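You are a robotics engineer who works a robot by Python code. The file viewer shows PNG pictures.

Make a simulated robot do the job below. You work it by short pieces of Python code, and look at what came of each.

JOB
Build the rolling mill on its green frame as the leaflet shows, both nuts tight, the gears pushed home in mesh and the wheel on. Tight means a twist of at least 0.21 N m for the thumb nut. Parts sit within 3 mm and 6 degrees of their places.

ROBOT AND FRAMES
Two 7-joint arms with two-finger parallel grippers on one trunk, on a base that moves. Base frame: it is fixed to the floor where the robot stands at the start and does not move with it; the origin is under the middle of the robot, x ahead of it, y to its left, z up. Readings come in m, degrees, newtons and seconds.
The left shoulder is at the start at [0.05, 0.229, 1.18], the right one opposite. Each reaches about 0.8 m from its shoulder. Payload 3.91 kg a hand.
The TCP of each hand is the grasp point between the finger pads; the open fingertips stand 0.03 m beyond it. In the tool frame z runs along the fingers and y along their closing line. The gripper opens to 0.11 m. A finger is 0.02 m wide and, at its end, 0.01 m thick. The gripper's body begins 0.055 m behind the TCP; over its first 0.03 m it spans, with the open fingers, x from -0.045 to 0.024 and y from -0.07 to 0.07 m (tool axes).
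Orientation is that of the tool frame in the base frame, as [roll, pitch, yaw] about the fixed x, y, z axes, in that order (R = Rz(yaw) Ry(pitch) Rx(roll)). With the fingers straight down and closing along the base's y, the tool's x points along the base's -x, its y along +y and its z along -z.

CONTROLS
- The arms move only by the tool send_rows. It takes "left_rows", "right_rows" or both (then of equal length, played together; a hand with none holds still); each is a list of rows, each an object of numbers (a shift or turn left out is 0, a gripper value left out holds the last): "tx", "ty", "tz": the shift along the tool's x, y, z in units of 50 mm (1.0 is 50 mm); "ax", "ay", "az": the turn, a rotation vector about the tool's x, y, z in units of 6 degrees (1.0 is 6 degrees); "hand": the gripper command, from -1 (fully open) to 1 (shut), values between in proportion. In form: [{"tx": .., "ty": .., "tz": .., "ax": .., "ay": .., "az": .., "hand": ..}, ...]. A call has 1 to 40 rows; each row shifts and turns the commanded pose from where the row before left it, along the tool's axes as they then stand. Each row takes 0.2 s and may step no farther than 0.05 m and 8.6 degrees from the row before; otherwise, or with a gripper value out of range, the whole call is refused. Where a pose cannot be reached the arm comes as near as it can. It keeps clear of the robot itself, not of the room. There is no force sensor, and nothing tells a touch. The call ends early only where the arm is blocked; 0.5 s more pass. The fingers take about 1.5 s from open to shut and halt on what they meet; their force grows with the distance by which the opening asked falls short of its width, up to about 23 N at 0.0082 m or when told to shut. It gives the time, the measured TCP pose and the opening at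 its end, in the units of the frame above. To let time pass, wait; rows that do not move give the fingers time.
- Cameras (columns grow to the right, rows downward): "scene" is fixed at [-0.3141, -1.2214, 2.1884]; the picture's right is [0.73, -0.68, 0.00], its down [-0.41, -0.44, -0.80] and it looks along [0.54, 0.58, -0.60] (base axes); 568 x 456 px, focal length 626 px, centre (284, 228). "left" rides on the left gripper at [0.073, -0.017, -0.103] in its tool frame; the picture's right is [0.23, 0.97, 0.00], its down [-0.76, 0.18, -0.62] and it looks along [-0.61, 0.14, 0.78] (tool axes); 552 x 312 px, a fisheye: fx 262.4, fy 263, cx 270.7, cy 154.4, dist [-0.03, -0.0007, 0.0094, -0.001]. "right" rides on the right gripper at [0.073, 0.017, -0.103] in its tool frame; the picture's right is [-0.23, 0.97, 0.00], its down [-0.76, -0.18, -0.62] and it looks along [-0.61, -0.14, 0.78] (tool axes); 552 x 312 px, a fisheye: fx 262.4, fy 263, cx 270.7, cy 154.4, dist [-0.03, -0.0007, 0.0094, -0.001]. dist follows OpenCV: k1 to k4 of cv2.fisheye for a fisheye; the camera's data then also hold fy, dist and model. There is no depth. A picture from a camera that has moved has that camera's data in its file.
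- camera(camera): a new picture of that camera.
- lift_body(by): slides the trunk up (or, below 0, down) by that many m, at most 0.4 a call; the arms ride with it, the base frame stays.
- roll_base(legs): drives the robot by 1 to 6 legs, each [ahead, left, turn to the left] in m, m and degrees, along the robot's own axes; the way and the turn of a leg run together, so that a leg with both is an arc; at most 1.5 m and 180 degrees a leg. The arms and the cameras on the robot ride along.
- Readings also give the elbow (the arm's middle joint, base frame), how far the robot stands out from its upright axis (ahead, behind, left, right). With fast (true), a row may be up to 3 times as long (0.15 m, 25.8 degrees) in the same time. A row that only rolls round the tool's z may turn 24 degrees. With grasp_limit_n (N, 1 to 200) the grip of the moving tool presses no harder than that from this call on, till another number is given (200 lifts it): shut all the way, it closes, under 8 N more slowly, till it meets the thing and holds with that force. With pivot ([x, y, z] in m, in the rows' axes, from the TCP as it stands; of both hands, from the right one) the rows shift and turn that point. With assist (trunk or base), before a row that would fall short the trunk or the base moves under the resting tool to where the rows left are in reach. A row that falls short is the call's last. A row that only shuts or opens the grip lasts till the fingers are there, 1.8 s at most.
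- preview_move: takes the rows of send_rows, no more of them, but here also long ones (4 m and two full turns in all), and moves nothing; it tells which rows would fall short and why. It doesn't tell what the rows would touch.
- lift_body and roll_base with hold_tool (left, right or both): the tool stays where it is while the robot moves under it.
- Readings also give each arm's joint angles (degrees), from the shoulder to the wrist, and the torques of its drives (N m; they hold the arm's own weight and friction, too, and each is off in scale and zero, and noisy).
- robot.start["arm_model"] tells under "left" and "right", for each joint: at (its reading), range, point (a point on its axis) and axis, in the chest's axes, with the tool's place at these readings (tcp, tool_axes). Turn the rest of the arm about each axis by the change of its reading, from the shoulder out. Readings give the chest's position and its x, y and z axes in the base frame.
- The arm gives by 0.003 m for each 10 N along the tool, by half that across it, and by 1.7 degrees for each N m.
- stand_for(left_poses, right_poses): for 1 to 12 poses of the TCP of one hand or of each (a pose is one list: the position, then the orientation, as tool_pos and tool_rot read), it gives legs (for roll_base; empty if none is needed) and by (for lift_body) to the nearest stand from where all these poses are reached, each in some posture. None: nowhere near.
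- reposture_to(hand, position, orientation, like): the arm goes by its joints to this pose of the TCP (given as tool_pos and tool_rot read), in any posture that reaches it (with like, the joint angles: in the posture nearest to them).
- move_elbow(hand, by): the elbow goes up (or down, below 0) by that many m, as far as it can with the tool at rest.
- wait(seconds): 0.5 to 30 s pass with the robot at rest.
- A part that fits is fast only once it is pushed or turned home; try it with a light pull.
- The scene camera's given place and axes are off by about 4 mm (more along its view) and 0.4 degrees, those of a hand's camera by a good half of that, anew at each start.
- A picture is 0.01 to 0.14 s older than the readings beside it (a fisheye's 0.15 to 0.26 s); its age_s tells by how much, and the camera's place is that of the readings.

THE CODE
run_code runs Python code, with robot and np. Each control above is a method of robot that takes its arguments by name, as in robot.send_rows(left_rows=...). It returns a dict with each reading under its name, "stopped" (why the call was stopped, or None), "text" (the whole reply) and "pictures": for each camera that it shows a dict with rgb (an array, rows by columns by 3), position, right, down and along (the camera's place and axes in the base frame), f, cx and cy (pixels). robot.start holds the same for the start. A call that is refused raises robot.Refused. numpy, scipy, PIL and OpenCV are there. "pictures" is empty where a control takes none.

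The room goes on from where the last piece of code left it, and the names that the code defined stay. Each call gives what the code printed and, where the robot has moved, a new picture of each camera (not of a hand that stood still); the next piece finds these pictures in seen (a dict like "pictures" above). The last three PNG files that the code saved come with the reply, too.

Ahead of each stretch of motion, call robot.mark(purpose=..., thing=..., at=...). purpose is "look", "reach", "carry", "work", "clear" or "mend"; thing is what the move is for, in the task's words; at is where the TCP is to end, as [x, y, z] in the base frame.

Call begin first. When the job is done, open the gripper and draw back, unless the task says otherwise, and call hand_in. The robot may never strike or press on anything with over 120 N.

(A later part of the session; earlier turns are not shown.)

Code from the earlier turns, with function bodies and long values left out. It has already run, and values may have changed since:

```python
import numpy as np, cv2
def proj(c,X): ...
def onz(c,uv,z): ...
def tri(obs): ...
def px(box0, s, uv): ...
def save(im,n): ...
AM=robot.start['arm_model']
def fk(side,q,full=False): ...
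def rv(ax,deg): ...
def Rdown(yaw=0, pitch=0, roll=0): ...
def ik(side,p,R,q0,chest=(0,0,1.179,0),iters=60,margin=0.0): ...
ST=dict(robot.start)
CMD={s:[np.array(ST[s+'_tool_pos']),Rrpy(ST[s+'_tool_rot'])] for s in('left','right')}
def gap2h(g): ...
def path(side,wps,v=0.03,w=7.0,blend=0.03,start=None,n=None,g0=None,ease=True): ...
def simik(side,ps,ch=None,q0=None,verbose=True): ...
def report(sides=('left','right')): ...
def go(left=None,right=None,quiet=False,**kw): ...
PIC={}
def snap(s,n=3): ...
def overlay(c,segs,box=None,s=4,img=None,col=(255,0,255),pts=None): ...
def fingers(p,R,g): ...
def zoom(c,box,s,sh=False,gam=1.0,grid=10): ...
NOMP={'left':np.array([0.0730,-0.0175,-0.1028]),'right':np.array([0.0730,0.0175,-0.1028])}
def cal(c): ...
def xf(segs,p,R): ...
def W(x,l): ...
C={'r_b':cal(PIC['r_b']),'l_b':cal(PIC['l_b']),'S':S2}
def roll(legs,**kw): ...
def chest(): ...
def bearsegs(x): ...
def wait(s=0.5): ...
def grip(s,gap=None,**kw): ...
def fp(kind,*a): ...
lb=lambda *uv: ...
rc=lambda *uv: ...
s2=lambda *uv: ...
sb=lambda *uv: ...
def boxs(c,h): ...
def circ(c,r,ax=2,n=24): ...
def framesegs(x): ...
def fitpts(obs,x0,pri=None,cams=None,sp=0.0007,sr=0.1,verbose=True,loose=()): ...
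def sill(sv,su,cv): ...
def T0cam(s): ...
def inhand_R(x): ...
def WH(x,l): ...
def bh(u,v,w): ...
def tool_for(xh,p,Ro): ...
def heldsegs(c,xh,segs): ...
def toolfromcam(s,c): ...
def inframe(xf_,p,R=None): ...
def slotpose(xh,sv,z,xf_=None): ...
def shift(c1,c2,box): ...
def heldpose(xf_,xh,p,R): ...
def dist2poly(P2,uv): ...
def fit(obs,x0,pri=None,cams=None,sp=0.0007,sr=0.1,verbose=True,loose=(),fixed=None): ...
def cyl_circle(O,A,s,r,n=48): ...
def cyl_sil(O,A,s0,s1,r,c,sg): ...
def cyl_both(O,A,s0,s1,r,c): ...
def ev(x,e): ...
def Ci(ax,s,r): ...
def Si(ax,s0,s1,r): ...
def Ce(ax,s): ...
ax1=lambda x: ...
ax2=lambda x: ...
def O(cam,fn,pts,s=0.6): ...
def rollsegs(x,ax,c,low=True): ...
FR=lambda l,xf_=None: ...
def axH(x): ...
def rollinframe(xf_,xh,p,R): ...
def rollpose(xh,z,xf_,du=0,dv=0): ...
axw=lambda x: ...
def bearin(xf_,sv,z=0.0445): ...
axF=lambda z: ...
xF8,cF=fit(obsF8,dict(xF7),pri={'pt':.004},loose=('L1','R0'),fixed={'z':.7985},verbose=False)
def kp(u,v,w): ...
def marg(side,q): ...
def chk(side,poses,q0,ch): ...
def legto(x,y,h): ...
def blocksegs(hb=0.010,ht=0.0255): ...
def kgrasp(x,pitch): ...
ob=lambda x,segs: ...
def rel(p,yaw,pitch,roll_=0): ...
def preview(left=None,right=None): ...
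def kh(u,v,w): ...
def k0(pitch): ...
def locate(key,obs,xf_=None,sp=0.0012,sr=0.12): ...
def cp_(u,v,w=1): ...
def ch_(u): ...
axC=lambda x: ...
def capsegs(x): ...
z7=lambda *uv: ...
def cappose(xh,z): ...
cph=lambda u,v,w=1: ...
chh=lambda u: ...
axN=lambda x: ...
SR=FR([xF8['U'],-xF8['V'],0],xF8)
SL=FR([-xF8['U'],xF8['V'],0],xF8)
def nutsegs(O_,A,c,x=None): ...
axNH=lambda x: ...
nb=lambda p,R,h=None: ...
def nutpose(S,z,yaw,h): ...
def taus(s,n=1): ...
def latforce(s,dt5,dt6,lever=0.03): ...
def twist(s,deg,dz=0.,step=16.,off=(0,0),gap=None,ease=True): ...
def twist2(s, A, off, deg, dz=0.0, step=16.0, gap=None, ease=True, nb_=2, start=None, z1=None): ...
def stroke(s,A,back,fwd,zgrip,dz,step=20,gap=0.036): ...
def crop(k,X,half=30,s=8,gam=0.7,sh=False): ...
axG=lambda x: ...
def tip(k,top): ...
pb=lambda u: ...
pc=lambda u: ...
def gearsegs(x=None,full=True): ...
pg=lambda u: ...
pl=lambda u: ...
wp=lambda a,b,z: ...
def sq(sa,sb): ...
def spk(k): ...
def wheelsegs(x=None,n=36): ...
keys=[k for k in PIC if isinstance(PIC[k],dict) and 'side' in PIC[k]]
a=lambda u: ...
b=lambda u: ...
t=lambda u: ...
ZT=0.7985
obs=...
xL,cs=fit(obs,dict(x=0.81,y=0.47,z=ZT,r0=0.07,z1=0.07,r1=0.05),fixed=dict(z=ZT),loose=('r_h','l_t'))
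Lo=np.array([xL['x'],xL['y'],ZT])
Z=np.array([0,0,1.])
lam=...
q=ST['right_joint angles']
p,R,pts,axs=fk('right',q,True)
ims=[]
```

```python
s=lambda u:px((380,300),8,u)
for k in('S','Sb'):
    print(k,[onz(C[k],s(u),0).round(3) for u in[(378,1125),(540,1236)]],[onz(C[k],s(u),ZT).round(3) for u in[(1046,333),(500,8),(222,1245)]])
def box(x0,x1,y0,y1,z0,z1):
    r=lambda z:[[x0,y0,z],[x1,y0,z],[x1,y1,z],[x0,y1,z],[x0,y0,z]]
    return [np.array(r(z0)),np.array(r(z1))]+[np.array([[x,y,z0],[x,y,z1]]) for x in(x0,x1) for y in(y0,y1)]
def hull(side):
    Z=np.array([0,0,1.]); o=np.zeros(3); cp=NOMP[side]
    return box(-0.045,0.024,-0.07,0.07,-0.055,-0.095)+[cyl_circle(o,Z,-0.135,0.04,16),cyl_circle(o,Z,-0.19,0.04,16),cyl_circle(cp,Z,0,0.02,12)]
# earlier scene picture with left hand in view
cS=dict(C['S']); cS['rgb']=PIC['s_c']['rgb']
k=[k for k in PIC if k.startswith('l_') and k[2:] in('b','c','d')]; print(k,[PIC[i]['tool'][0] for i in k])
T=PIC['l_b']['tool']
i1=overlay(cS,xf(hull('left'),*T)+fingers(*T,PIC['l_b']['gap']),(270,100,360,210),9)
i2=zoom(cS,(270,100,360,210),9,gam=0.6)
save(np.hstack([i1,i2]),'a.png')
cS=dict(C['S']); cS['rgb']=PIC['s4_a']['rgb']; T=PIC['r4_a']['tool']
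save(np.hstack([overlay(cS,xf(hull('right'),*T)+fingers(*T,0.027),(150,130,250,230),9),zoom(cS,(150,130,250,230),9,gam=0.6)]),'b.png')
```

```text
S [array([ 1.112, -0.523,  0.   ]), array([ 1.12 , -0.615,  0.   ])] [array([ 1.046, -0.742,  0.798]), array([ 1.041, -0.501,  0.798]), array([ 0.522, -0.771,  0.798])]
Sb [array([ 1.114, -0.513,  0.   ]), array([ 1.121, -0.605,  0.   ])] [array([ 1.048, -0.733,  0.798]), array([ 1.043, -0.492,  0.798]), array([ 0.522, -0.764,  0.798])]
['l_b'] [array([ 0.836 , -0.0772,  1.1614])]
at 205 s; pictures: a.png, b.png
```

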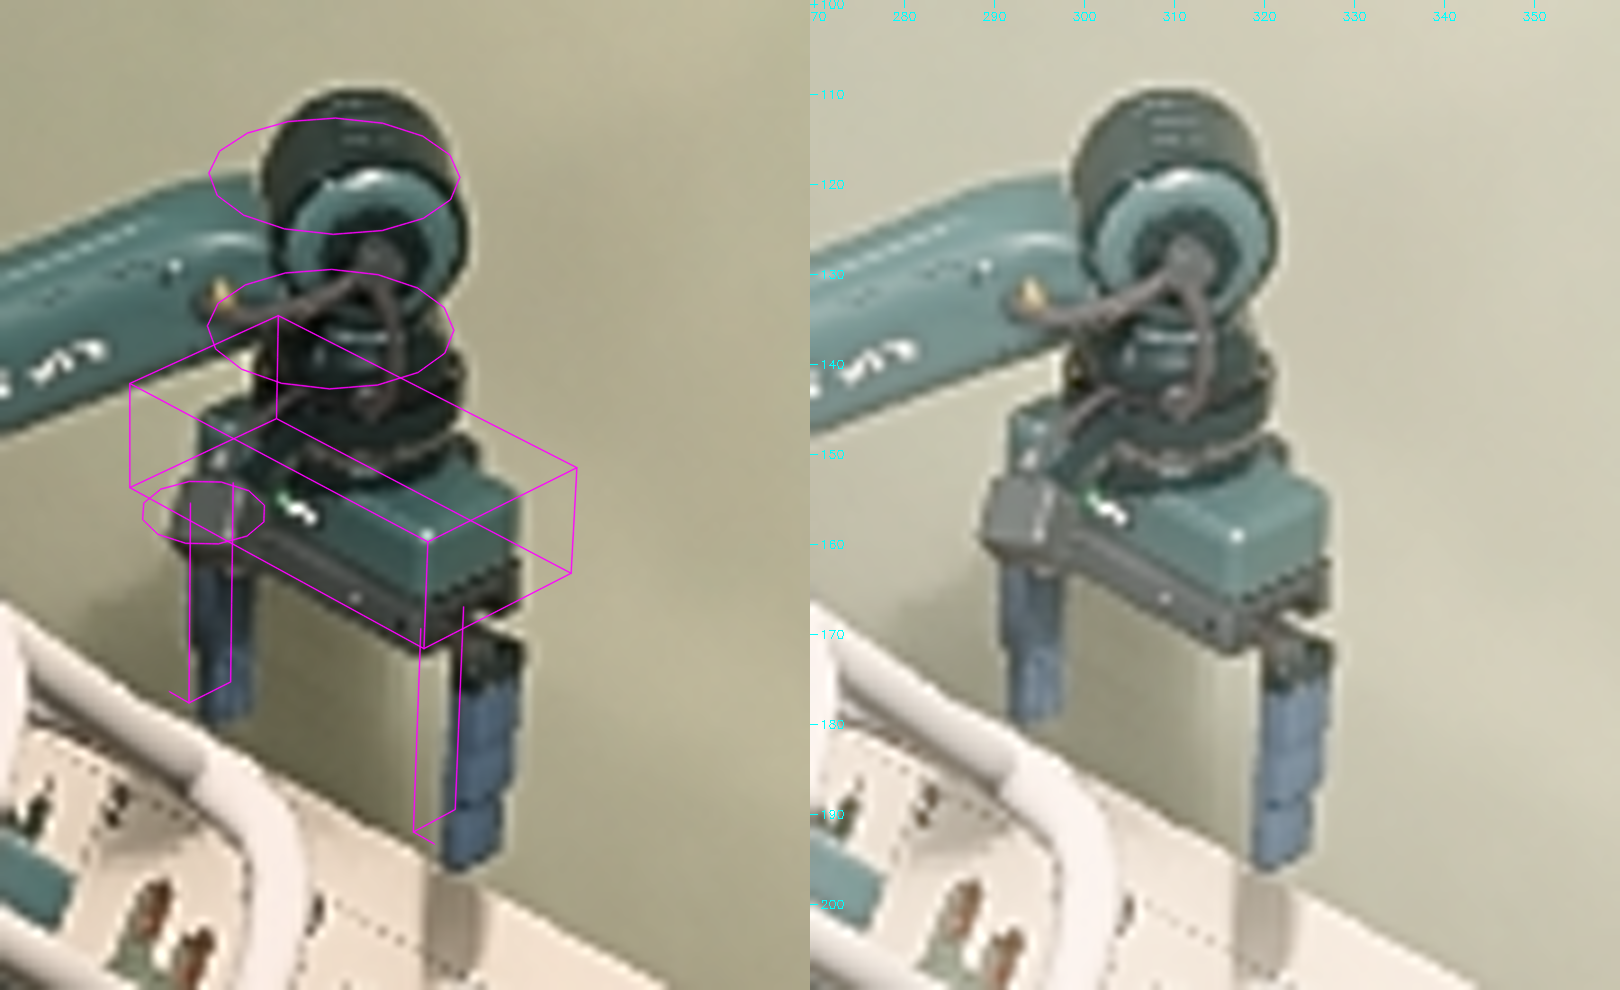

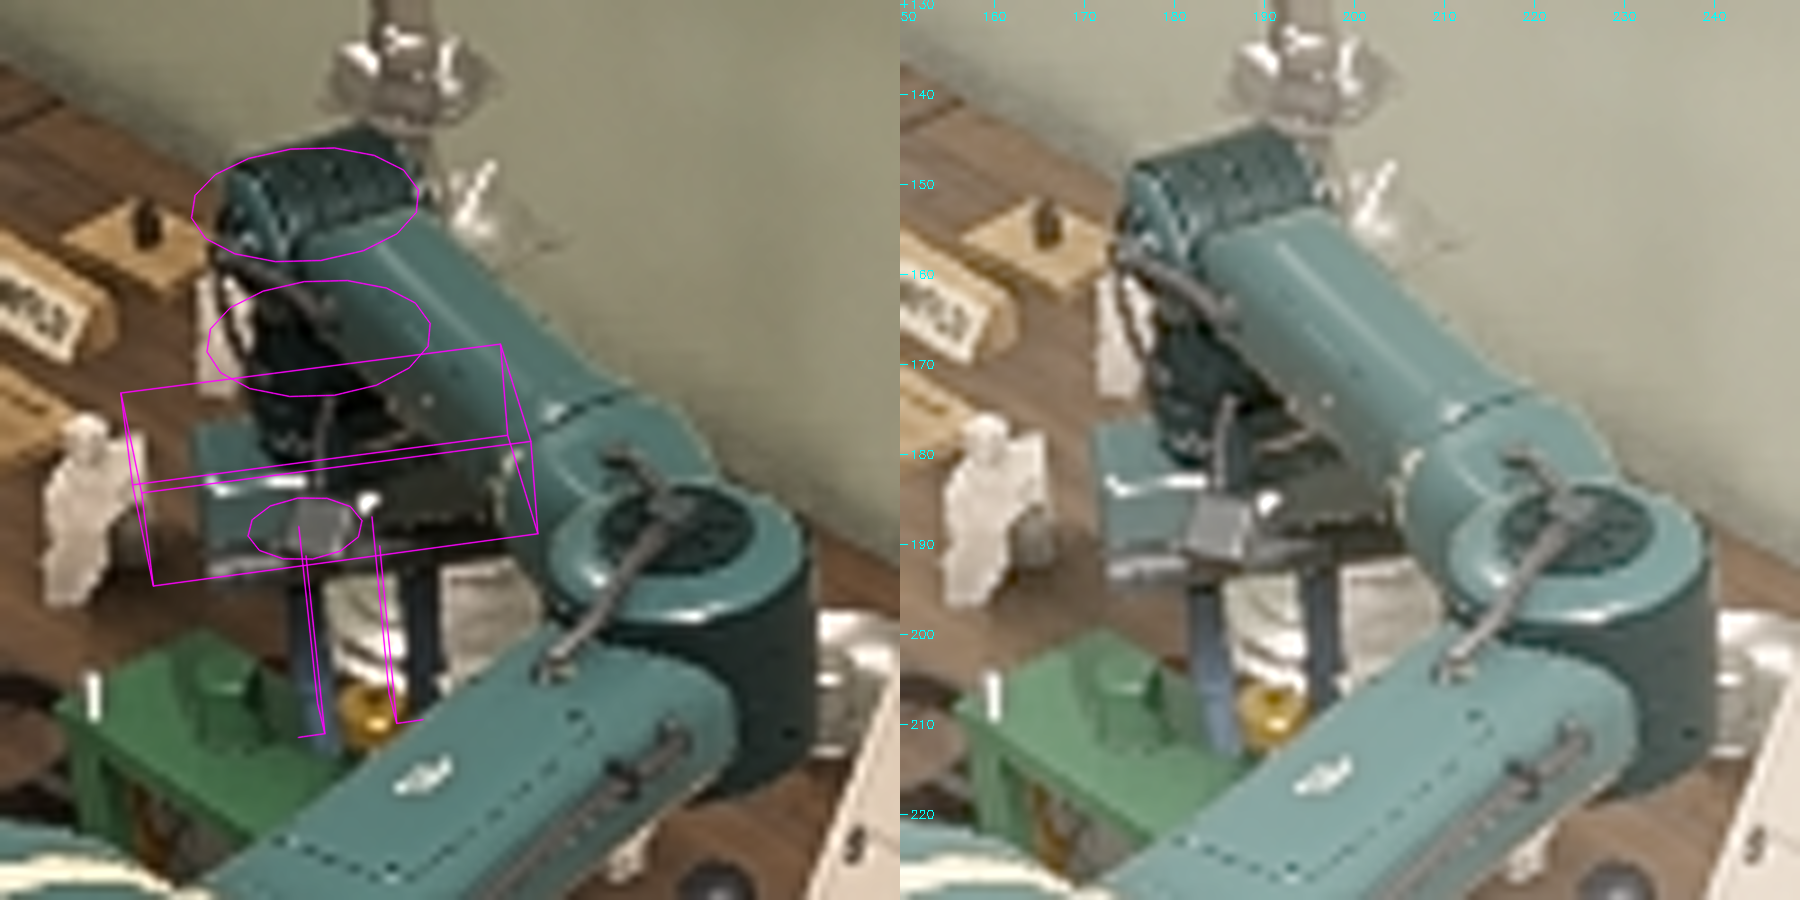

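```python
def sd_cyl(P,cx,cy,r,z0,z1):
    d=np.stack([np.hypot(P[:,0]-cx,P[:,1]-cy)-r,np.abs(P[:,2]-ZT-(z0+z1)/2)-(z1-z0)/2],1); return np.minimum(d.max(1),0)+np.linalg.norm(np.maximum(d,0),axis=1)
def sd_box(P,c,h,R=np.eye(3)):
    d=np.abs((P-np.array(c))@R)-np.array(h); return np.minimum(d.max(1),0)+np.linalg.norm(np.maximum(d,0),axis=1)
RF=rv([0,0,1],xF8['yaw']); F0=W(xF8,[0,0,0])
lx,ly=0.828,0.506
OBS={'table':lambda P:sd_box(P,[0.735,0.1,ZT-0.02],[0.265,0.88,0.02],rv([0,0,1],3.3)),
'wall':lambda P:1.035-0.056*(P[:,1]-0.565)-P[:,0],
'lamp':lambda P:np.min([sd_cyl(P,lx,ly,*a) for a in[(.066,0,.02),(.055,.02,.06),(.022,0,.36),(.066,.165,.205),(.047,.24,.285)]],0),
'figA':lambda P:sd_cyl(P,0.880,0.726,0.03,0,0.08),'figB':lambda P:sd_cyl(P,0.73,0.637,0.032,0,0.082),'figC':lambda P:sd_cyl(P,0.755,0.31,0.04,0,0.1),'figD':lambda P:sd_cyl(P,0.77,-0.36,0.035,0,0.1),
'frame':lambda P:np.minimum(sd_box(P,F0+[0,0,0.075],[0.036,0.067,0.075],RF),sd_box(P,F0+[0,0,0.009],[0.059,0.073,0.009],RF)),
'knob':lambda P:np.min([sd_cyl(P,F0[0],F0[1],0.013,0.14,0.177),sd_cyl(P,SR[0],SR[1],0.014,0.14,0.166)],0),
'tray':lambda P:sd_box(P,[0.628,0.115,ZT+0.013],[0.066,0.06,0.014]),'dknob':lambda P:sd_cyl(P,0.74,0.22,0.025,0,0.05),'star':lambda P:sd_cyl(P,0.65,-0.02,0.05,0,0.04),
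'burner':lambda P:np.minimum(sd_cyl(P,0.69,-0.135,0.02,0,0.235),sd_cyl(P,0.69,-0.135,0.042,0,0.04)),
'rod':lambda P:np.minimum(sd_cyl(P,0.644,-0.494,0.008,0,0.21),sd_cyl(P,0.644,-0.494,0.066,0,0.045)),
'leaflet':lambda P:np.minimum(sd_box(P,[0.8225,-0.029,0.93],[0.004,0.212,0.15],rv([0,0,1],3)@rv([0,1,0],27)),sd_box(P,[0.90,-0.029,0.84],[0.06,0.212,0.045],rv([0,0,1],3))),
'finials':lambda P:sd_box(P,[0.85,-0.615,ZT+0.05],[0.03,0.11,0.05]),
'ring':lambda P:sd_cyl(P,0.60,0.535,0.055,0,0.02),'terra':lambda P:sd_cyl(P,0.575,0.76,0.062,0,0.035),'cup':lambda P:sd_cyl(P,0.72,0.44,0.02,0,0.045),
'gear2':lambda P:sd_cyl(P,0.870,0.642,0.024,0,0.027)}
def hullpts(side,g=0.05,fing=True):
    P=[];r=[];yb=max(0.058,g/2+0.02)
    for x in(-0.04,-0.01,0.019):
        for y in np.linspace(-yb+0.005,yb-0.005,7):
            for z in(-0.06,-0.095): P.append([x,y,z]); r.append(0.006)
    for z in(-0.11,-0.135,-0.16,-0.19): P.append([0,0,z]); r.append(0.04)
    P.append(NOMP[side]+[0.005,0,-0.008]); r.append(0.024); P.append([0.05,NOMP[side][1],-0.115]); r.append(0.018)
    if fing:
        for sg in(1,-1):
            for z in(-0.04,-0.02,0.0): P.append([0,sg*(g/2+0.008),z]); r.append(0.013)
    return np.array(P),np.array(r)
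def clear(side,q,ch,g=0.05,skip=(),fing=True,n=3):
    p,R,pts,axs=fk(side,q,True); Rc_=rv([0,0,1],ch[3]); t=np.array(ch[:3]); p=Rc_@p+t; R=Rc_@R; pts=pts@Rc_.T+t
    H,r=hullpts(side,g,fing); P=[H@R.T+p]; rr=[r]
    for a_,b_,ra in[(5,4,0.042),(4,3,0.055),(3,2,0.052)]:
        P.append(np.linspace(pts[a_],pts[b_],7)); rr.append(np.full(7,ra))
    P=np.vstack(P); rr=np.concatenate(rr)
    d=sorted((round(float((f(P)-rr).min()),3),k) for k,f in OBS.items() if k not in skip)
    return d[:n]
def elbow(side,q,ch): return (rv([0,0,1],ch[3])@fk(side,q,True)[2][3]+np.array(ch[:3])).round(3)
print(elbow('right',ST['right_joint angles'],chest()),ST['right_elbow'])
N2=np.array([0.945,0.565,ZT]); G2=np.array([0.870,0.6417,ZT])
q0=ST['left_joint angles']
for ch in[(0.25,0.50,1.18,-25),(0.25,0.55,1.18,-25),(0.255,0.52,1.18,-35),(0.25,0.58,1.18,-35),(0.24,0.45,1.18,-30)]:
    for yaw in(-20,-50,-80,-110):
        q=np.array([90,20,-90,50,-90,90,-100.])
        q,e,er=ik('left',N2+[0,0,0.0335],Rdown(yaw,0),q,ch,200)
        print(ch,yaw,q.round(0),round(e,4),elbow('left',q,ch),clear('left',q,ch,0.045,skip=('table',)))
```

```text
[ 0.556 -0.028  1.188] [0.5564, -0.0259, 1.188]
(0.25, 0.5, 1.18, -25) -20 [  75.   32.  -92.   39.  -91.   74. -167.] 0.0 [0.693 0.706 1.107] [(0.0, 'lamp'), (0.026, 'wall'), (0.061, 'gear2')]
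(0.25, 0.5, 1.18, -25) -50 [  89.   41. -120.   62.  -86.   61. -172.] 0.0429 [0.694 0.757 1.168] [(0.012, 'lamp'), (0.038, 'wall'), (0.045, 'gear2')]
(0.25, 0.5, 1.18, -25) -80 [ 102.   34. -147.   83.  -95.   38. -172.] 0.0673 [0.698 0.723 1.217] [(-0.05, 'lamp'), (0.034, 'figB'), (0.047, 'gear2')]
(0.25, 0.5, 1.18, -25) -110 [  98.   36. -147.   90. -125.   31. -172.] 0.0872 [0.698 0.737 1.2  ] [(-0.032, 'lamp'), (0.03, 'figB'), (0.044, 'gear2')]
(0.25, 0.55, 1.18, -25) -20 [  75.   22.  -91.   30.  -91.   74. -167.] 0.0 [0.691 0.705 1.103] [(0.0, 'lamp'), (0.026, 'wall'), (0.061, 'gear2')]
(0.25, 0.55, 1.18, -25) -50 [  87.   34. -116.   56.  -84.   63. -172.] 0.041 [0.7   0.769 1.156] [(0.016, 'lamp'), (0.036, 'wall'), (0.044, 'gear2')]
(0.25, 0.55, 1.18, -25) -80 [ 104.   29. -147.   77.  -89.   39. -172.] 0.0429 [0.698 0.751 1.23 ] [(-0.028, 'lamp'), (0.038, 'gear2'), (0.066, 'figA')]
(0.25, 0.55, 1.18, -25) -110 [  99.   30. -147.   88. -119.   31. -172.] 0.0868 [0.701 0.755 1.206] [(-0.021, 'lamp'), (0.026, 'figB'), (0.046, 'gear2')]
(0.255, 0.52, 1.18, -35) -20 [  74.   50.  -93.   58.  -91.   71. -157.] 0.0 [0.724 0.745 1.118] [(0.0, 'lamp'), (0.026, 'wall'), (0.061, 'gear2')]
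(0.255, 0.52, 1.18, -35) -50 [  86.   54. -114.   70.  -88.   63. -172.] 0.018 [0.726 0.761 1.158] [(0.003, 'lamp'), (0.036, 'wall'), (0.06, 'gear2')]
(0.255, 0.52, 1.18, -35) -80 [ 104.   47. -147.   88.  -96.   41. -172.] 0.0574 [0.731 0.734 1.216] [(-0.052, 'lamp'), (0.049, 'figB'), (0.055, 'gear2')]
(0.255, 0.52, 1.18, -35) -110 [  99.   48. -147.   94. -125.   36. -172.] 0.0841 [0.732 0.739 1.196] [(-0.044, 'lamp'), (0.04, 'gear2'), (0.041, 'figB')]
(0.25, 0.58, 1.18, -35) -20 [  74.   40.  -92.   48.  -91.   73. -156.] 0.0 [0.725 0.75  1.111] [(0.0, 'lamp'), (0.026, 'wall'), (0.061, 'gear2')]
(0.25, 0.58, 1.18, -35) -50 [  80.   46. -102.   61.  -92.   68. -172.] 0.0194 [0.727 0.779 1.134] [(0.01, 'lamp'), (0.033, 'wall'), (0.059, 'gear2')]
(0.25, 0.58, 1.18, -35) -80 [  96.   46. -133.   83. -100.   50. -172.] 0.0474 [0.73  0.782 1.192] [(-0.039, 'lamp'), (0.042, 'gear2'), (0.057, 'figB')]
(0.25, 0.58, 1.18, -35) -110 [ 100.   41. -147.   91. -118.   35. -172.] 0.0817 [0.731 0.759 1.204] [(-0.032, 'lamp'), (0.035, 'figB'), (0.045, 'figA')]
(0.24, 0.45, 1.18, -30) -20 [  73.   47.  -92.   49.  -89.   72. -168.] 0.0 [0.692 0.699 1.114] [(0.0, 'lamp'), (0.026, 'wall'), (0.061, 'gear2')]
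(0.24, 0.45, 1.18, -30) -50 [  90.   53. -120.   71.  -89.   59. -172.] 0.0305 [0.69  0.728 1.169] [(-0.025, 'lamp'), (0.051, 'gear2'), (0.057, 'wall')]
(0.24, 0.45, 1.18, -30) -80 [ 102.   47. -147.   87. -102.   40. -172.] 0.0686 [0.696 0.706 1.21 ] [(-0.049, 'lamp'), (0.034, 'figB'), (0.058, 'gear2')]
(0.24, 0.45, 1.18, -30) -110 [  96.   49. -147.   90. -133.   30. -172.] 0.0906 [0.695 0.715 1.185] [(-0.027, 'lamp'), (0.027, 'gear2'), (0.037, 'figB')]
at 205 s; pictures: none, as the robot has not moved
```

```python
def Rlean(psi,al,top): return Rdown(psi+180,-al) if top else Rdown(psi,al)
def seed(side,j7): return np.array([80,35,-90,50,-90,70,j7*1.])
res=[]
for ch in[(0.25,0.50,1.18,-25),(0.25,0.56,1.18,-30)]:
  for al in(0,10,20,30,38):
    for psi in(-20,-35,-50,-65,-80,-95):
      for top_ in(0,1):
        R=Rlean(psi,al,top_); p=N2+[0,0,0.0115]-R[:,2]*0.022
        best=None
        for j7 in((-140,140) if not top_ else (0,)):
            q,e,er=ik('left',p,R,seed('left',j7),ch,100)
            if e>1e-3 or er>0.5: continue
            c1=clear('left',q,ch,0.045,skip=('table',))
            q2,e,er=ik('left',p-R[:,2]*0.06+[0,0,0.0],R,q,ch,100); c2=clear('left',q2,ch,0.045,skip=('table',))
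            res.append((min(c1[0][0],c2[0][0]),ch,al,psi,top_,q.round(0).tolist(),c1[:2],c2[:1]))
res.sort(key=lambda r:-r[0])
for r in res[:14]: print(r)
print()
for al in(0,10,20):
    for r in [r for r in res if r[2]==al][:3]: print(r)
```

```text
(0.029, (0.25, 0.5, 1.18, -25), 30, -80, 1, [64.0, 47.0, -78.0, 52.0, -72.0, 56.0, -63.0], [(0.029, 'lamp'), (0.03, 'gear2')], [(0.038, 'wall')])
(0.029, (0.25, 0.56, 1.18, -30), 30, -80, 1, [64.0, 49.0, -80.0, 57.0, -74.0, 52.0, -54.0], [(0.029, 'lamp'), (0.03, 'gear2')], [(0.038, 'wall')])
(0.028, (0.25, 0.5, 1.18, -25), 20, -80, 1, [69.0, 43.0, -84.0, 50.0, -80.0, 61.0, -54.0], [(0.028, 'lamp'), (0.032, 'wall')], [(0.03, 'lamp')])
(0.028, (0.25, 0.56, 1.18, -30), 20, -80, 1, [69.0, 45.0, -85.0, 55.0, -82.0, 59.0, -47.0], [(0.028, 'lamp'), (0.032, 'wall')], [(0.03, 'lamp')])
(0.024, (0.25, 0.5, 1.18, -25), 30, -65, 1, [64.0, 51.0, -83.0, 63.0, -79.0, 46.0, -39.0], [(0.024, 'lamp'), (0.03, 'gear2')], [(0.032, 'lamp')])
(0.024, (0.25, 0.56, 1.18, -30), 30, -65, 1, [65.0, 53.0, -85.0, 67.0, -83.0, 43.0, -29.0], [(0.024, 'lamp'), (0.03, 'gear2')], [(0.032, 'lamp')])
(0.021, (0.25, 0.5, 1.18, -25), 10, -95, 1, [72.0, 36.0, -87.0, 41.0, -84.0, 70.0, -68.0], [(0.023, 'wall'), (0.032, 'lamp')], [(0.021, 'wall')])
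(0.021, (0.25, 0.56, 1.18, -30), 10, -95, 1, [72.0, 38.0, -88.0, 45.0, -85.0, 69.0, -60.0], [(0.023, 'wall'), (0.032, 'lamp')], [(0.021, 'wall')])
(0.02, (0.25, 0.5, 1.18, -25), 20, -95, 0, [69.0, 39.0, -82.0, 40.0, -76.0, 68.0, 105.0], [(0.023, 'wall'), (0.027, 'figA')], [(0.02, 'wall')])
(0.02, (0.25, 0.56, 1.18, -30), 20, -95, 0, [69.0, 41.0, -83.0, 46.0, -77.0, 65.0, 112.0], [(0.023, 'wall'), (0.027, 'figA')], [(0.02, 'wall')])
(0.019, (0.25, 0.5, 1.18, -25), 38, -50, 1, [63.0, 57.0, -87.0, 74.0, -91.0, 30.0, -12.0], [(0.019, 'gear2'), (0.021, 'lamp')], [(0.019, 'figA')])
(0.019, (0.25, 0.56, 1.18, -30), 38, -50, 1, [64.0, 57.0, -90.0, 77.0, -102.0, 28.0, 3.0], [(0.019, 'gear2'), (0.021, 'lamp')], [(0.019, 'figA')])
(0.018, (0.25, 0.5, 1.18, -25), 20, -65, 1, [69.0, 47.0, -86.0, 58.0, -85.0, 55.0, -33.0], [(0.024, 'lamp'), (0.039, 'wall')], [(0.018, 'lamp')])
(0.018, (0.25, 0.5, 1.18, -25), 38, -65, 1, [59.0, 54.0, -78.0, 64.0, -72.0, 40.0, -47.0], [(0.018, 'gear2'), (0.024, 'lamp')], [(0.025, 'figA')])

(0.007, (0.25, 0.5, 1.18, -25), 0, -35, 0, [90.0, 25.0, -142.0, 39.0, -45.0, 59.0, 172.0], [(0.015, 'lamp'), (0.02, 'wall')], [(0.007, 'lamp')])
(0.007, (0.25, 0.5, 1.18, -25), 0, -65, 1, [75.0, 31.0, -93.0, 39.0, -90.0, 73.0, -32.0], [(0.017, 'lamp'), (0.021, 'wall')], [(0.007, 'lamp')])
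(0.007, (0.25, 0.56, 1.18, -30), 0, -65, 1, [75.0, 32.0, -93.0, 41.0, -90.0, 73.0, -26.0], [(0.02, 'lamp'), (0.021, 'wall')], [(0.007, 'lamp')])
(0.021, (0.25, 0.5, 1.18, -25), 10, -95, 1, [72.0, 36.0, -87.0, 41.0, -84.0, 70.0, -68.0], [(0.023, 'wall'), (0.032, 'lamp')], [(0.021, 'wall')])
(0.021, (0.25, 0.56, 1.18, -30), 10, -95, 1, [72.0, 38.0, -88.0, 45.0, -85.0, 69.0, -60.0], [(0.023, 'wall'), (0.032, 'lamp')], [(0.021, 'wall')])
(0.015, (0.25, 0.5, 1.18, -25), 10, -80, 1, [73.0, 38.0, -88.0, 47.0, -86.0, 67.0, -49.0], [(0.027, 'lamp'), (0.031, 'wall')], [(0.015, 'lamp')])
(0.028, (0.25, 0.5, 1.18, -25), 20, -80, 1, [69.0, 43.0, -84.0, 50.0, -80.0, 61.0, -54.0], [(0.028, 'lamp'), (0.032, 'wall')], [(0.03, 'lamp')])
(0.028, (0.25, 0.56, 1.18, -30), 20, -80, 1, [69.0, 45.0, -85.0, 55.0, -82.0, 59.0, -47.0], [(0.028, 'lamp'), (0.032, 'wall')], [(0.03, 'lamp')])
(0.02, (0.25, 0.5, 1.18, -25), 20, -95, 0, [69.0, 39.0, -82.0, 40.0, -76.0, 68.0, 105.0], [(0.023, 'wall'), (0.027, 'figA')], [(0.02, 'wall')])
at 205 s; pictures: none, as the robot has not moved
```

```python
Uv,Vv,Zv=RF[:,0],RF[:,1],np.array([0,0,1.])
def Mins(phi,side=-1):
    # part frame (Z = outward, X = the way the fingers lean) on the shaft; side -1: right end, +1: left end
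    Zp=side*Vv; Xp=np.sin(np.radians(phi))*Uv-np.cos(np.radians(phi))*Zv; return np.stack([Xp,np.cross(Zp,Xp),Zp],1)
S1=(0.25,0.50,1.18,-25)
res=[]
for al in(30,35,40,45):
    for psi in(-10,-20,-30,-40,-50,-60,-80,-100):
      for top_ in(0,1):
        R=Rlean(psi,al,top_); p=G2+[0,0,0.022]-R[:,2]*0.023
        for j7 in((-140,140) if not top_ else (0,)):
            q,e,er=ik('left',p,R,seed('left',j7),S1,100)
            if e>1e-3 or er>0.5: continue
            c1=clear('left',q,S1,0.04,skip=('gear2',))
            q2,e,er=ik('left',p+[0,0,0.06]-R[:,2]*0.01,R,q,S1,100); c2=clear('left',q2,S1,0.04,skip=('gear2',))
            res.append((min(c1[0][0],c2[0][0]),al,psi,top_,q.round(0).tolist(),c1[:3],c2[:1]))
res.sort(key=lambda r:-r[0])
for al in(30,35,40,45):
    for r in [r for r in res if r[1]==al][:4]: print(r)
print()
def inspose(al,top_,phi,zs,v,side=-1,gz=0.022,back=0.023):
    M=Mins(phi,side); R=M@Rlean(0,al,top_); g=F0+Vv*v+[0,0,zs]+M[:,2]*gz; return g-R[:,2]*back,R
res=[]
for al in(35,45):
  for top_ in(0,1):
    for phi in(0,25,50):
      best=[]
      for ch in[(0.25,y,z,h) for y in(0.0,-0.15,-0.3) for h in(0,25) for z in(1.18,)]:
        for j7 in((-120,120) if top_ else (0,)):
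          for j5 in(-90,0,90):
            s0=seed('left',j7); s0[4]=j5
            p,R=inspose(al,top_,phi,0.06,-0.068); q,e,er=ik('left',p,R,s0,ch,80)
            if e>1e-3 or er>0.5: continue
            best.append((round(marg('left',q)),ch,q.round(0).tolist(),clear('left',q,ch,0.03,fing=False,n=2)))
      best.sort(key=lambda r:-r[0]); print(al,top_,phi,best[:1])
```

```text
(0.014, 30, -10, 1, [70.0, 69.0, -98.0, 103.0, -135.0, 50.0, 69.0], [(0.014, 'figA'), (0.019, 'figB'), (0.029, 'table')], [(0.017, 'lamp')])
(0.009, 30, -20, 1, [69.0, 71.0, -97.0, 102.0, -130.0, 44.0, 55.0], [(0.009, 'figA'), (0.016, 'figB'), (0.029, 'table')], [(0.024, 'lamp')])
(0.003, 30, -30, 1, [68.0, 73.0, -96.0, 100.0, -122.0, 39.0, 38.0], [(0.003, 'figA'), (0.01, 'figB'), (0.029, 'table')], [(0.025, 'figA')])
(0.001, 30, -30, 0, [70.0, 72.0, -99.0, 100.0, -122.0, 38.0, -141.0], [(0.001, 'figA'), (0.008, 'figB'), (0.029, 'table')], [(0.024, 'lamp')])
(0.009, 35, -10, 1, [67.0, 70.0, -98.0, 105.0, -144.0, 49.0, 76.0], [(0.009, 'figB'), (0.014, 'figA'), (0.028, 'table')], [(0.018, 'lamp')])
(0.008, 35, -20, 1, [66.0, 72.0, -97.0, 104.0, -140.0, 41.0, 62.0], [(0.008, 'figB'), (0.011, 'figA'), (0.028, 'table')], [(0.025, 'figA')])
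(0.003, 35, -30, 0, [68.0, 74.0, -99.0, 102.0, -131.0, 33.0, -134.0], [(0.003, 'figA'), (0.005, 'figB'), (0.028, 'table')], [(0.023, 'figA')])
(0.003, 35, -30, 0, [5.0, 27.0, 10.0, 102.0, -147.0, 75.0, 172.0], [(0.003, 'figA'), (0.005, 'figB'), (0.025, 'terra')], [(0.023, 'figA')])
(0.006, 40, -30, 0, [66.0, 75.0, -99.0, 103.0, -143.0, 29.0, -124.0], [(0.006, 'figA'), (0.007, 'figB'), (0.027, 'table')], [(0.022, 'figA')])
(0.006, 40, -30, 0, [1.0, 28.0, 11.0, 103.0, -146.0, 68.0, 172.0], [(0.006, 'figA'), (0.007, 'figB'), (0.026, 'terra')], [(0.022, 'figA')])
(-0.001, 40, -10, 1, [64.0, 71.0, -97.0, 107.0, -154.0, 48.0, 83.0], [(-0.001, 'figB'), (0.015, 'figA'), (0.027, 'table')], [(0.02, 'lamp')])
(-0.001, 40, -20, 1, [62.0, 74.0, -95.0, 106.0, -151.0, 39.0, 71.0], [(-0.001, 'figB'), (0.012, 'figA'), (0.027, 'table')], [(0.024, 'figA')])
(0.002, 45, -30, 0, [61.0, 76.0, -96.0, 104.0, -157.0, 26.0, -112.0], [(0.002, 'figA'), (0.004, 'figB'), (0.025, 'table')], [(0.02, 'figA')])
(0.002, 45, -30, 0, [-2.0, 29.0, 11.0, 104.0, -144.0, 61.0, 172.0], [(0.002, 'figA'), (0.004, 'figB'), (0.025, 'table')], [(0.02, 'figA')])
(-0.005, 45, -40, 0, [61.0, 77.0, -96.0, 100.0, -138.0, 16.0, -138.0], [(-0.005, 'figA'), (0.008, 'figB'), (0.025, 'table')], [(0.019, 'figA')])
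(-0.005, 45, -40, 0, [-3.0, 49.0, -2.0, 100.0, -126.0, 47.0, 172.0], [(-0.005, 'figA'), (0.008, 'figB'), (0.025, 'table')], [(0.019, 'figA')])

35 0 0 [(16, (0.25, -0.3, 1.18, 25), [26.0, 8.0, -21.0, 86.0, 141.0, 99.0, 76.0], [(0.042, 'tray'), (0.069, 'table')])]
35 0 25 [(21, (0.25, -0.15, 1.18, 0), [-8.0, -2.0, -5.0, 121.0, 119.0, 94.0, 95.0], [(0.02, 'tray'), (0.045, 'table')])]
35 0 50 [(23, (0.25, -0.3, 1.18, 25), [79.0, 40.0, -123.0, 101.0, 10.0, -92.0, 6.0], [(-0.004, 'tray'), (0.023, 'table')])]
35 1 0 [(17, (0.25, -0.3, 1.18, 25), [81.0, 31.0, -114.0, 86.0, -138.0, 98.0, -46.0], [(0.022, 'tray'), (0.031, 'star')])]
35 1 25 [(16, (0.25, -0.3, 1.18, 25), [53.0, 41.0, -79.0, 97.0, 5.0, -99.0, 138.0], [(0.028, 'tray'), (0.036, 'star')])]
35 1 50 [(35, (0.25, -0.3, 1.18, 25), [7.0, 12.0, -16.0, 101.0, -45.0, -68.0, 118.0], [(0.014, 'tray'), (0.034, 'table')])]
45 0 0 [(19, (0.25, -0.3, 1.18, 0), [72.0, 76.0, -102.0, 110.0, -138.0, 96.0, 138.0], [(0.057, 'tray'), (0.062, 'frame')])]
45 0 25 [(13, (0.25, 0.0, 1.18, 0), [94.0, 15.0, -134.0, 118.0, 70.0, -101.0, 33.0], [(0.036, 'tray'), (0.059, 'table')])]
45 0 50 [(19, (0.25, -0.3, 1.18, 25), [85.0, 45.0, -128.0, 106.0, 9.0, -81.0, 8.0], [(0.012, 'tray'), (0.033, 'table')])]
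45 1 0 [(23, (0.25, -0.3, 1.18, 25), [83.0, 36.0, -111.0, 87.0, -132.0, 92.0, -50.0], [(0.047, 'frame'), (0.048, 'knob')])]
45 1 25 [(26, (0.25, -0.3, 1.18, 25), [68.0, 47.0, -95.0, 101.0, 22.0, -89.0, 145.0], [(0.047, 'frame'), (0.049, 'knob')])]
45 1 50 [(38, (0.25, -0.3, 1.18, 25), [9.0, 27.0, -24.0, 106.0, -26.0, -70.0, 123.0], [(0.027, 'tray'), (0.042, 'table')])]
at 205 s; pictures: none, as the robot has not moved
```

```python
OBS['figA']=lambda P:sd_box(P,[0.880,0.730,ZT+0.04],[0.03,0.016,0.04],rv([0,0,1],-22))
OBS['figB']=lambda P:sd_box(P,[0.729,0.637,ZT+0.041],[0.032,0.018,0.041])
OBS['wheel']=lambda P:np.minimum(sd_cyl(P,0.937,-0.30,0.047,0,0.026),sd_cyl(P,0.937,-0.34,0.008,0,0.063))
OBS['gear1']=lambda P:sd_cyl(P,0.954,-0.421,0.024,0,0.027)
print('other leaflet top if z=1.06',[onz(C['S'],u,1.06).round(2) for u in[(2,85),(98,77)]])
S1=(0.25,0.48,1.18,-25)
R=Rlean(-80,25,1); p=N2+[0,0,0.0115]-R[:,2]*0.022
q,e,er=ik('left',p,R,seed('left',0),S1,100); print('nut',q.round(0),round(e,4),clear('left',q,S1,0.042))
for j7,yaw in[(160,-100),(0,100),(-160,-60)]:
    q,e,er=ik('left',SL+[0,0,0.183],Rdown(yaw,0),seed('left',j7),S1,100); print('screw',q.round(0),round(e,4),elbow('left',q,S1),clear('left',q,S1,0.036,fing=False))
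for al in(25,30):
  for psi in(10,0,-10):
    R=Rlean(psi,al,1); p=G2+[0,0,0.022]-R[:,2]*0.023
    q,e,er=ik('left',p,R,seed('left',0),S1,100); print('gear2',al,psi,q.round(0),round(e,4),clear('left',q,S1,0.036,skip=('gear2','table')))
for ch in[(0.25,-0.3,1.18,25),(0.29,-0.3,1.18,12),(0.29,-0.3,1.10,12),(0.29,-0.36,1.18,15)]:
  for phi in(0,20):
    p,R=inspose(30,1,phi,0.10,-0.068); q,e,er=ik('left',p,R,[81,31,-114,86,-138,98,-46],ch,100); print('ins2',ch,phi,q.round(0),round(e,4),clear('left',q,ch,0.03,fing=False))
  R=Rlean(5,40,1); p=np.array([0.954,-0.421,ZT+0.022])-R[:,2]*0.023
  q,e,er=ik('right',p,R,[80,35,-90,50,-90,70,0],ch,100); print('  gear1',q.round(0),round(e,4),clear('right',q,ch,0.036,skip=('gear1','table')))
```

```text
other leaflet top if z=1.06 [array([0.5 , 1.43, 1.06]), array([0.84, 1.22, 1.06])]
nut [ 66.  48. -81.  52. -75.  59. -60.] 0.0 [(0.018, 'table'), (0.03, 'lamp'), (0.033, 'wall')]
screw [  50.   19.  -54.  114. -120.  115.  172.] 0.053 [0.64  0.642 0.995] [(0.032, 'knob'), (0.053, 'frame'), (0.073, 'figB')]
screw [ 90.  23. -92. 118. -91.  88.  40.] 0.0 [0.701 0.634 1.18 ] [(0.064, 'knob'), (0.086, 'lamp'), (0.087, 'frame')]
screw [  90.   23.  -92.  118.  -91.   88. -120.] 0.0 [0.701 0.635 1.18 ] [(0.06, 'knob'), (0.086, 'lamp'), (0.087, 'frame')]
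gear2 25 10 [  73.   66.  -99.   99. -129.   61.   83.] 0.0 [(0.02, 'lamp'), (0.028, 'figB'), (0.036, 'figA')]
gear2 25 0 [  72.   68.  -99.  100. -128.   56.   72.] 0.0 [(0.027, 'lamp'), (0.031, 'figA'), (0.032, 'figB')]
gear2 25 -10 [  72.   70.  -98.  100. -125.   51.   60.] 0.0 [(0.024, 'figA'), (0.027, 'figB'), (0.03, 'lamp')]
gear2 30 10 [  71.   66.  -99.  102. -137.   62.   89.] 0.0 [(0.018, 'lamp'), (0.019, 'figB'), (0.039, 'figA')]
gear2 30 0 [  70.   69.  -99.  103. -136.   55.   79.] 0.0 [(0.021, 'figB'), (0.029, 'lamp'), (0.032, 'figA')]
gear2 30 -10 [  70.   72.  -98.  103. -134.   48.   67.] 0.0 [(0.019, 'figB'), (0.024, 'figA'), (0.034, 'lamp')]
ins2 (0.25, -0.3, 1.18, 25) 0 [  85.   31. -115.   89. -139.  104.  -46.] 0.0 [(0.048, 'tray'), (0.05, 'star'), (0.07, 'knob')]
ins2 (0.25, -0.3, 1.18, 25) 20 [  83.   37. -115.   97. -150.  101.  -27.] 0.0 [(0.054, 'tray'), (0.055, 'star'), (0.071, 'frame')]
  gear1 [  68.   58.  -96.   87. -144.   47.   76.] 0.0 [(0.016, 'finials'), (0.034, 'figD'), (0.035, 'wheel')]
ins2 (0.29, -0.3, 1.18, 12) 0 [  86.   56. -119.  110. -141.  109.  -36.] 0.0 [(0.048, 'tray'), (0.05, 'star'), (0.07, 'knob')]
ins2 (0.29, -0.3, 1.18, 12) 20 [  84.   61. -120.  117. -154.  107.  -19.] 0.0 [(0.054, 'tray'), (0.055, 'star'), (0.071, 'frame')]
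  gear1 [  70.   42.  -97.   84. -145.   50.   74.] 0.0 [(0.016, 'finials'), (0.034, 'figD'), (0.035, 'wheel')]
ins2 (0.29, -0.3, 1.1, 12) 0 [  99.   60. -120.  117. -136.  115.  -43.] 0.0 [(0.048, 'tray'), (0.05, 'star'), (0.07, 'knob')]
ins2 (0.29, -0.3, 1.1, 12) 20 [  94.   66. -116.  124. -149.  112.  -29.] 0.0 [(0.054, 'tray'), (0.055, 'star'), (0.071, 'frame')]
  gear1 [  80.   46.  -96.   92. -136.   57.   70.] 0.0 [(0.016, 'finials'), (0.034, 'figD'), (0.035, 'wheel')]
ins2 (0.29, -0.36, 1.18, 15) 0 [  88.   58. -120.  103. -144.  101.  -44.] 0.0 [(0.048, 'tray'), (0.05, 'star'), (0.07, 'knob')]
ins2 (0.29, -0.36, 1.18, 15) 20 [  86.   63. -120.  109. -156.   97.  -26.] 0.0 [(0.054, 'tray'), (0.055, 'star'), (0.071, 'frame')]
  gear1 [  71.   38.  -98.   83. -146.   54.   80.] 0.0 [(0.016, 'finials'), (0.034, 'figD'), (0.035, 'wheel')]
at 205 s; pictures: none, as the robot has not moved
```

```python
pR,RR=rel((0.40,-0.27,1.12),185,-10)
robot.mark(purpose='clear',thing='first thumb nut',at=pR.round(3).tolist())
p,R=CMD['right']
pr=[(p,R,gap2h(0.038))]+path('right',[(p+[0,0,0.05],R,0.038),(np.array([0.60,0.17,1.09]),None,0.038),(pR,RR,0.038)],v=0.04,w=8,g0=gap2h(0.038))
pL,RL=rel((0.34,0.42,1.06),125,-25)
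pl_=path('left',[(pL,RL,0.042)],v=0.04,w=8.2)
print(len(pr),len(pl_)); simik('right',pr); simik('left',pl_)
go(left=pl_,right=pr)
robot.mark(purpose='reach',thing='second thumb nut',at=[0.944,0.574,0.83])
leg=legto(0.25,0.48,-25); print(leg)
roll([leg]); report()
PIC['l5_a']=snap('left'); PIC['r5_a']=snap('right')
```

```text
18 19
right ik end [ 99.  65. -75. 119. -83. 101.  50.] worst 0.0 0.0 min margin 8.9
left ik end [ 96. 103. -85. 116. -70.  81. -41.] worst 0.0 0.0 min margin 11.2
left t 209.4 pos [0.5475 0.54   1.0602] err mm [0.2 1.2 0.2] rot err [ 0.05 -0.07  0.05] gap 0.0421 
   q [97.1, 102.6, -86.5, 115.9, -70.5, 81.1, -41.2] tau [4.87, 0.35, 8.48, -0.06, 0.38, -0.44, 0.01]
right t 209.4 pos [ 0.6052 -0.1519  1.1196] err mm [-0.8 -0.6 -0.4] rot err [ 0.38  0.13 -0.13] gap 0.0379 
   q [97.7, 64.9, -74.0, 119.0, -83.2, 101.7, 50.0] tau [10.48, -1.89, 5.49, -1.34, -0.23, -0.1, 0.05]
   chest [0.2067, 0.1194, 1.1839] base [0.2053, 0.1172, -0.1]
[-0.0364, 0.3643, -24.9]
stopped None chest [0.2502, 0.4846, 1.1833] [-3.000e-02 -1.000e-02 -2.512e+01]
left t 213.0 pos [0.7374 0.7202 1.0601] err mm [0.5 0.2 0.3] rot err [ 0.    0.01 -0.02] gap 0.0421 
   q [97.1, 102.5, -86.5, 115.9, -70.4, 81.1, -41.3] tau [5.4, 0.2, 8.77, 0.47, 0.47, -0.35, 0.04]
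right t 213.0 pos [0.4987 0.0685 1.1209] err mm [ 0.4 -0.7  0.7] rot err [-0.03 -0.06 -0.03] gap 0.0379 
   q [97.6, 64.8, -74.1, 118.9, -83.3, 101.7, 50.1] tau [10.16, -0.83, 5.51, -1.8, -0.18, -0.17, 0.02]
   chest [0.2502, 0.4846, 1.1833] base [0.2495, 0.4892, -25.1]
at 213 s; pictures: scene, right, left
```

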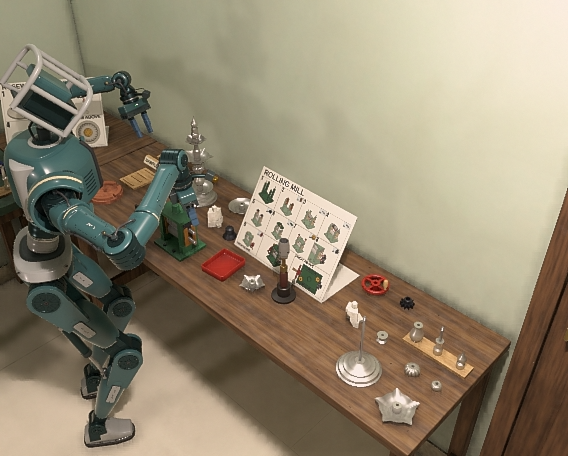

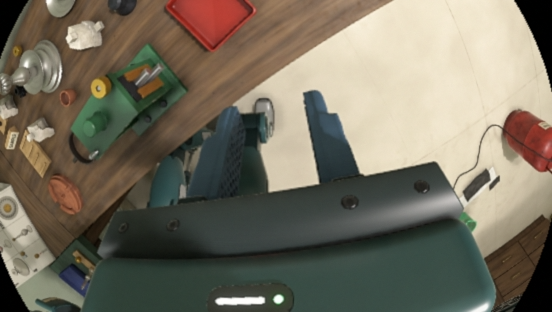

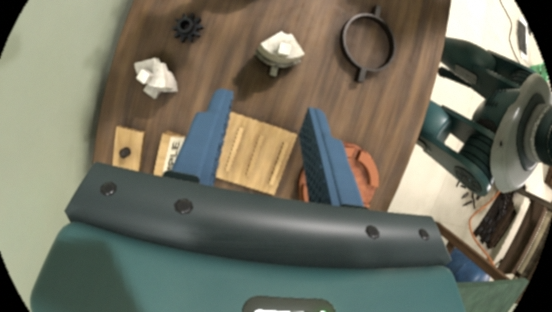

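```python
def pathclear(side,ps,g=0.04,skip=(),fing=True,ch=None,q0=None):
    q=np.array(ST[side+'_joint angles'] if q0 is None else q0); ch=chest() if ch is None else ch; best={}; we=0; mm=999
    for i,(p,R,h) in enumerate(ps):
        q,e,er=ik(side,p,R,q,ch); we=max(we,e); mm=min(mm,marg(side,q))
        for d,k in clear(side,q,ch,g,skip,fing,n=6):
            if k not in best or d<best[k][0]: best[k]=(d,i)
    print(side,len(ps),'rows; end q',q.round(0),'err',round(we,4),'margin',round(mm),sorted((v,k) for k,v in best.items())[:5]); return q
RN=Rlean(-80,25,1); pN=N2+[0,0,0.0115]-RN[:,2]*0.022
hov=pN-RN[:,2]*0.055+[0,0.01,0.01]
ps=path('left',[(np.array([0.90,0.70,0.98]),RN),(hov,RN)],v=0.035,blend=0.05)
pathclear('left',ps,0.042); print(hov,pN)
go(left=ps); wait(); print(ST['left_elbow'])
print(clear('left',ST['left_joint angles'],chest(),0.042,n=5))
PIC['l5_b']=snap('left',5); C['l5_b']=c=cal(PIC['l5_b'])
save(overlay(c,nutsegs(N2,Z,c)+lam[:2]+[cyl_circle(Lo,Z,0.19,0.066)],None,3),'a.png')
```

```text
left 12 rows; end q [ 79.  56. -97.  61. -65.  59. -59.] err 0.0 margin 30 [((0.036, 11), 'wall'), ((0.045, 11), 'lamp'), ((0.057, 11), 'figA'), ((0.059, 11), 'gear2'), ((0.078, 11), 'table')]
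[0.93934921 0.60704723 0.8897857 ] [0.94338549 0.57415635 0.82993877]
left t 215.8 pos [0.9399 0.6082 0.8894] err mm [ 0.6  1.2 -0.4] rot err [-0.08 -0.11 -0.26] gap 0.0421 
   q [79.6, 56.0, -96.8, 60.7, -65.3, 59.1, -59.4] tau [18.24, 3.21, 8.37, 0.52, 0.43, -0.37, 0.09]
   chest [0.2506, 0.4831, 1.1806] base [0.2494, 0.4888, -25.1]
[0.6649, 0.8137, 1.1428]
[(0.035, 'wall'), (0.046, 'lamp'), (0.056, 'figA'), (0.059, 'gear2'), (0.078, 'table')]
at 216 s; pictures: scene, left, a.png
```

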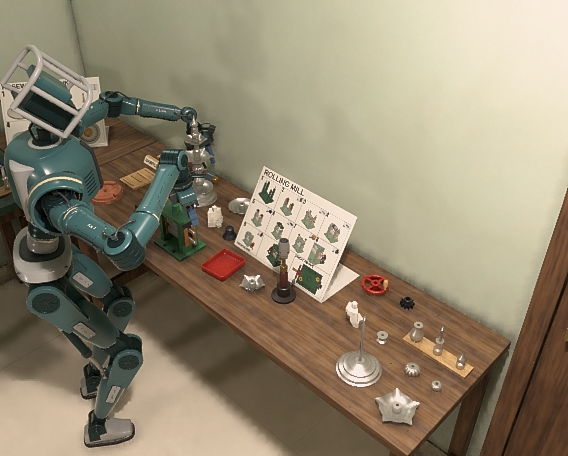

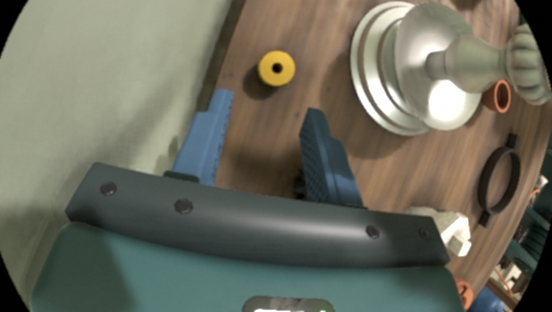

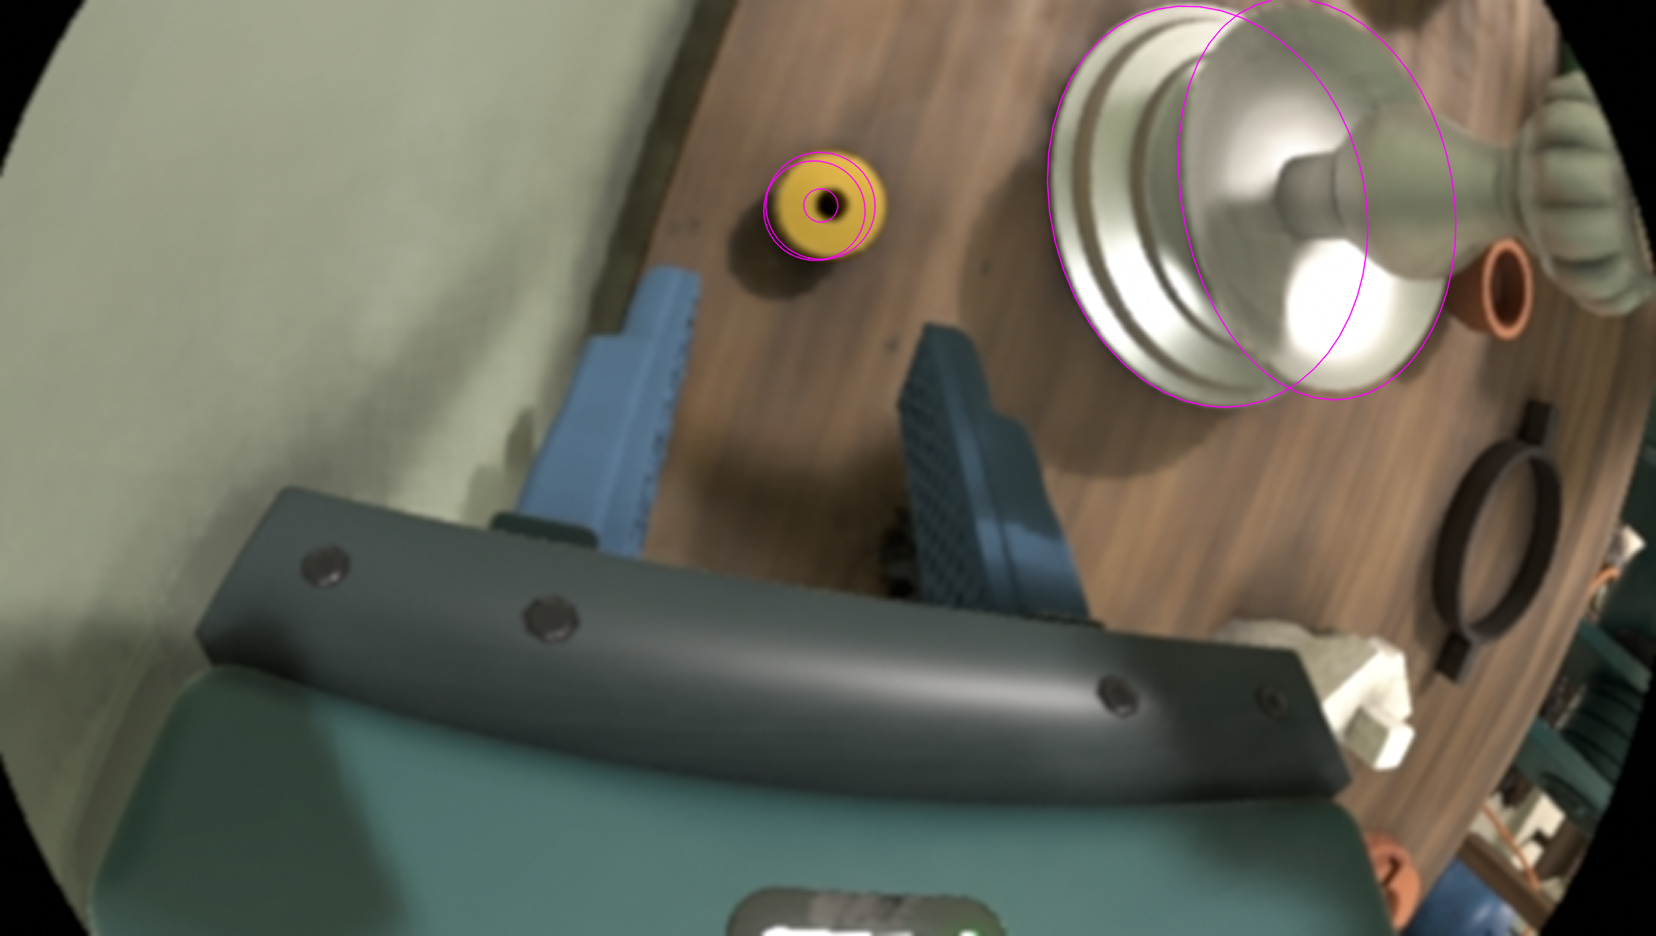

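```python
save(zoom(PIC['l5_b'],(250,42,305,95),14),'a.png')
X=onz(c,px((0,0),3,(831,204)),ZT+0.0156); print(X,[onz(c,px((0,0),3,u),0).round(3) for u in[(665,85),(590,320)]])
im=PIC['l5_b']['rgb'].astype(float); m=((im[...,0]-im[...,2])>80)&(im[...,0]>130); m[:, :250]=0; m[:,305:]=0; m[95:]=0; m[:42]=0
from scipy.ndimage import binary_fill_holes
m=binary_fill_holes(m); vv,uu=np.nonzero(m); X2=onz(c,(uu.mean(),vv.mean()),ZT+0.0156); print(X2,np.sqrt(m.sum()/np.pi))
N2=np.array([X2[0],X2[1],ZT]); d=np.array([np.cos(np.radians(-80)),np.sin(np.radians(-80)),0])
pN=N2-0.0075*d+[0,0,0.0348]; corr=CMD['left'][0]-c['T'][0]; print(corr)
robot.mark(purpose='reach',thing='second thumb nut',at=pN.round(3).tolist())
ps=path('left',[(pN+[0,0.002,0.02]+corr*0.5,RN),(pN+corr*0.5,RN)],v=0.018,blend=0.01); pathclear('left',ps,0.042)
go(left=ps); grip('left')
PIC['l5_c']=snap('left',5)
save(zoom(PIC['l5_c'],(210,70,340,170),10),'b.png')
```

```text
[0.9426286 0.5637414 0.8141   ] [array([1.138, 0.391, 0.   ]), array([1.115, 0.712, 0.   ])]
[0.94264463 0.56358577 0.8141    ] 17.778687155707086
[-0.00010659 -0.00149027  0.00062509]
left 6 rows; end q [ 74.  48. -97.  54. -64.  54. -61.] err 0.0 margin 50 [((0.022, 5), 'table'), ((0.027, 5), 'lamp'), ((0.036, 0), 'wall'), ((0.04, 5), 'gear2'), ((0.057, 0), 'figA')]
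left t 218.0 pos [0.9407 0.5716 0.8324] err mm [-0.6  1.4 -1.2] rot err [-0.  -0.   0.3] gap 0.0421 
   q [73.4, 48.1, -96.3, 53.7, -64.8, 53.7, -60.2] tau [20.62, 4.0, 7.23, 0.63, 0.42, -0.17, 0.11]
   chest [0.2506, 0.4831, 1.1806] base [0.2494, 0.4888, -25.1]
left t 218.7 pos [0.9426 0.5707 0.8342] err mm [1.3 0.5 0.6] rot err [ 0.11 -0.07  0.44] gap 0.0268 
   q [73.4, 48.0, -96.2, 53.4, -64.7, 53.8, -60.4] tau [19.12, 3.71, 7.22, 0.43, 0.53, -0.18, 0.06]
   chest [0.2506, 0.4832, 1.1806] base [0.2494, 0.4888, -25.1]
at 219 s; pictures: scene, left, a.png, b.png
```

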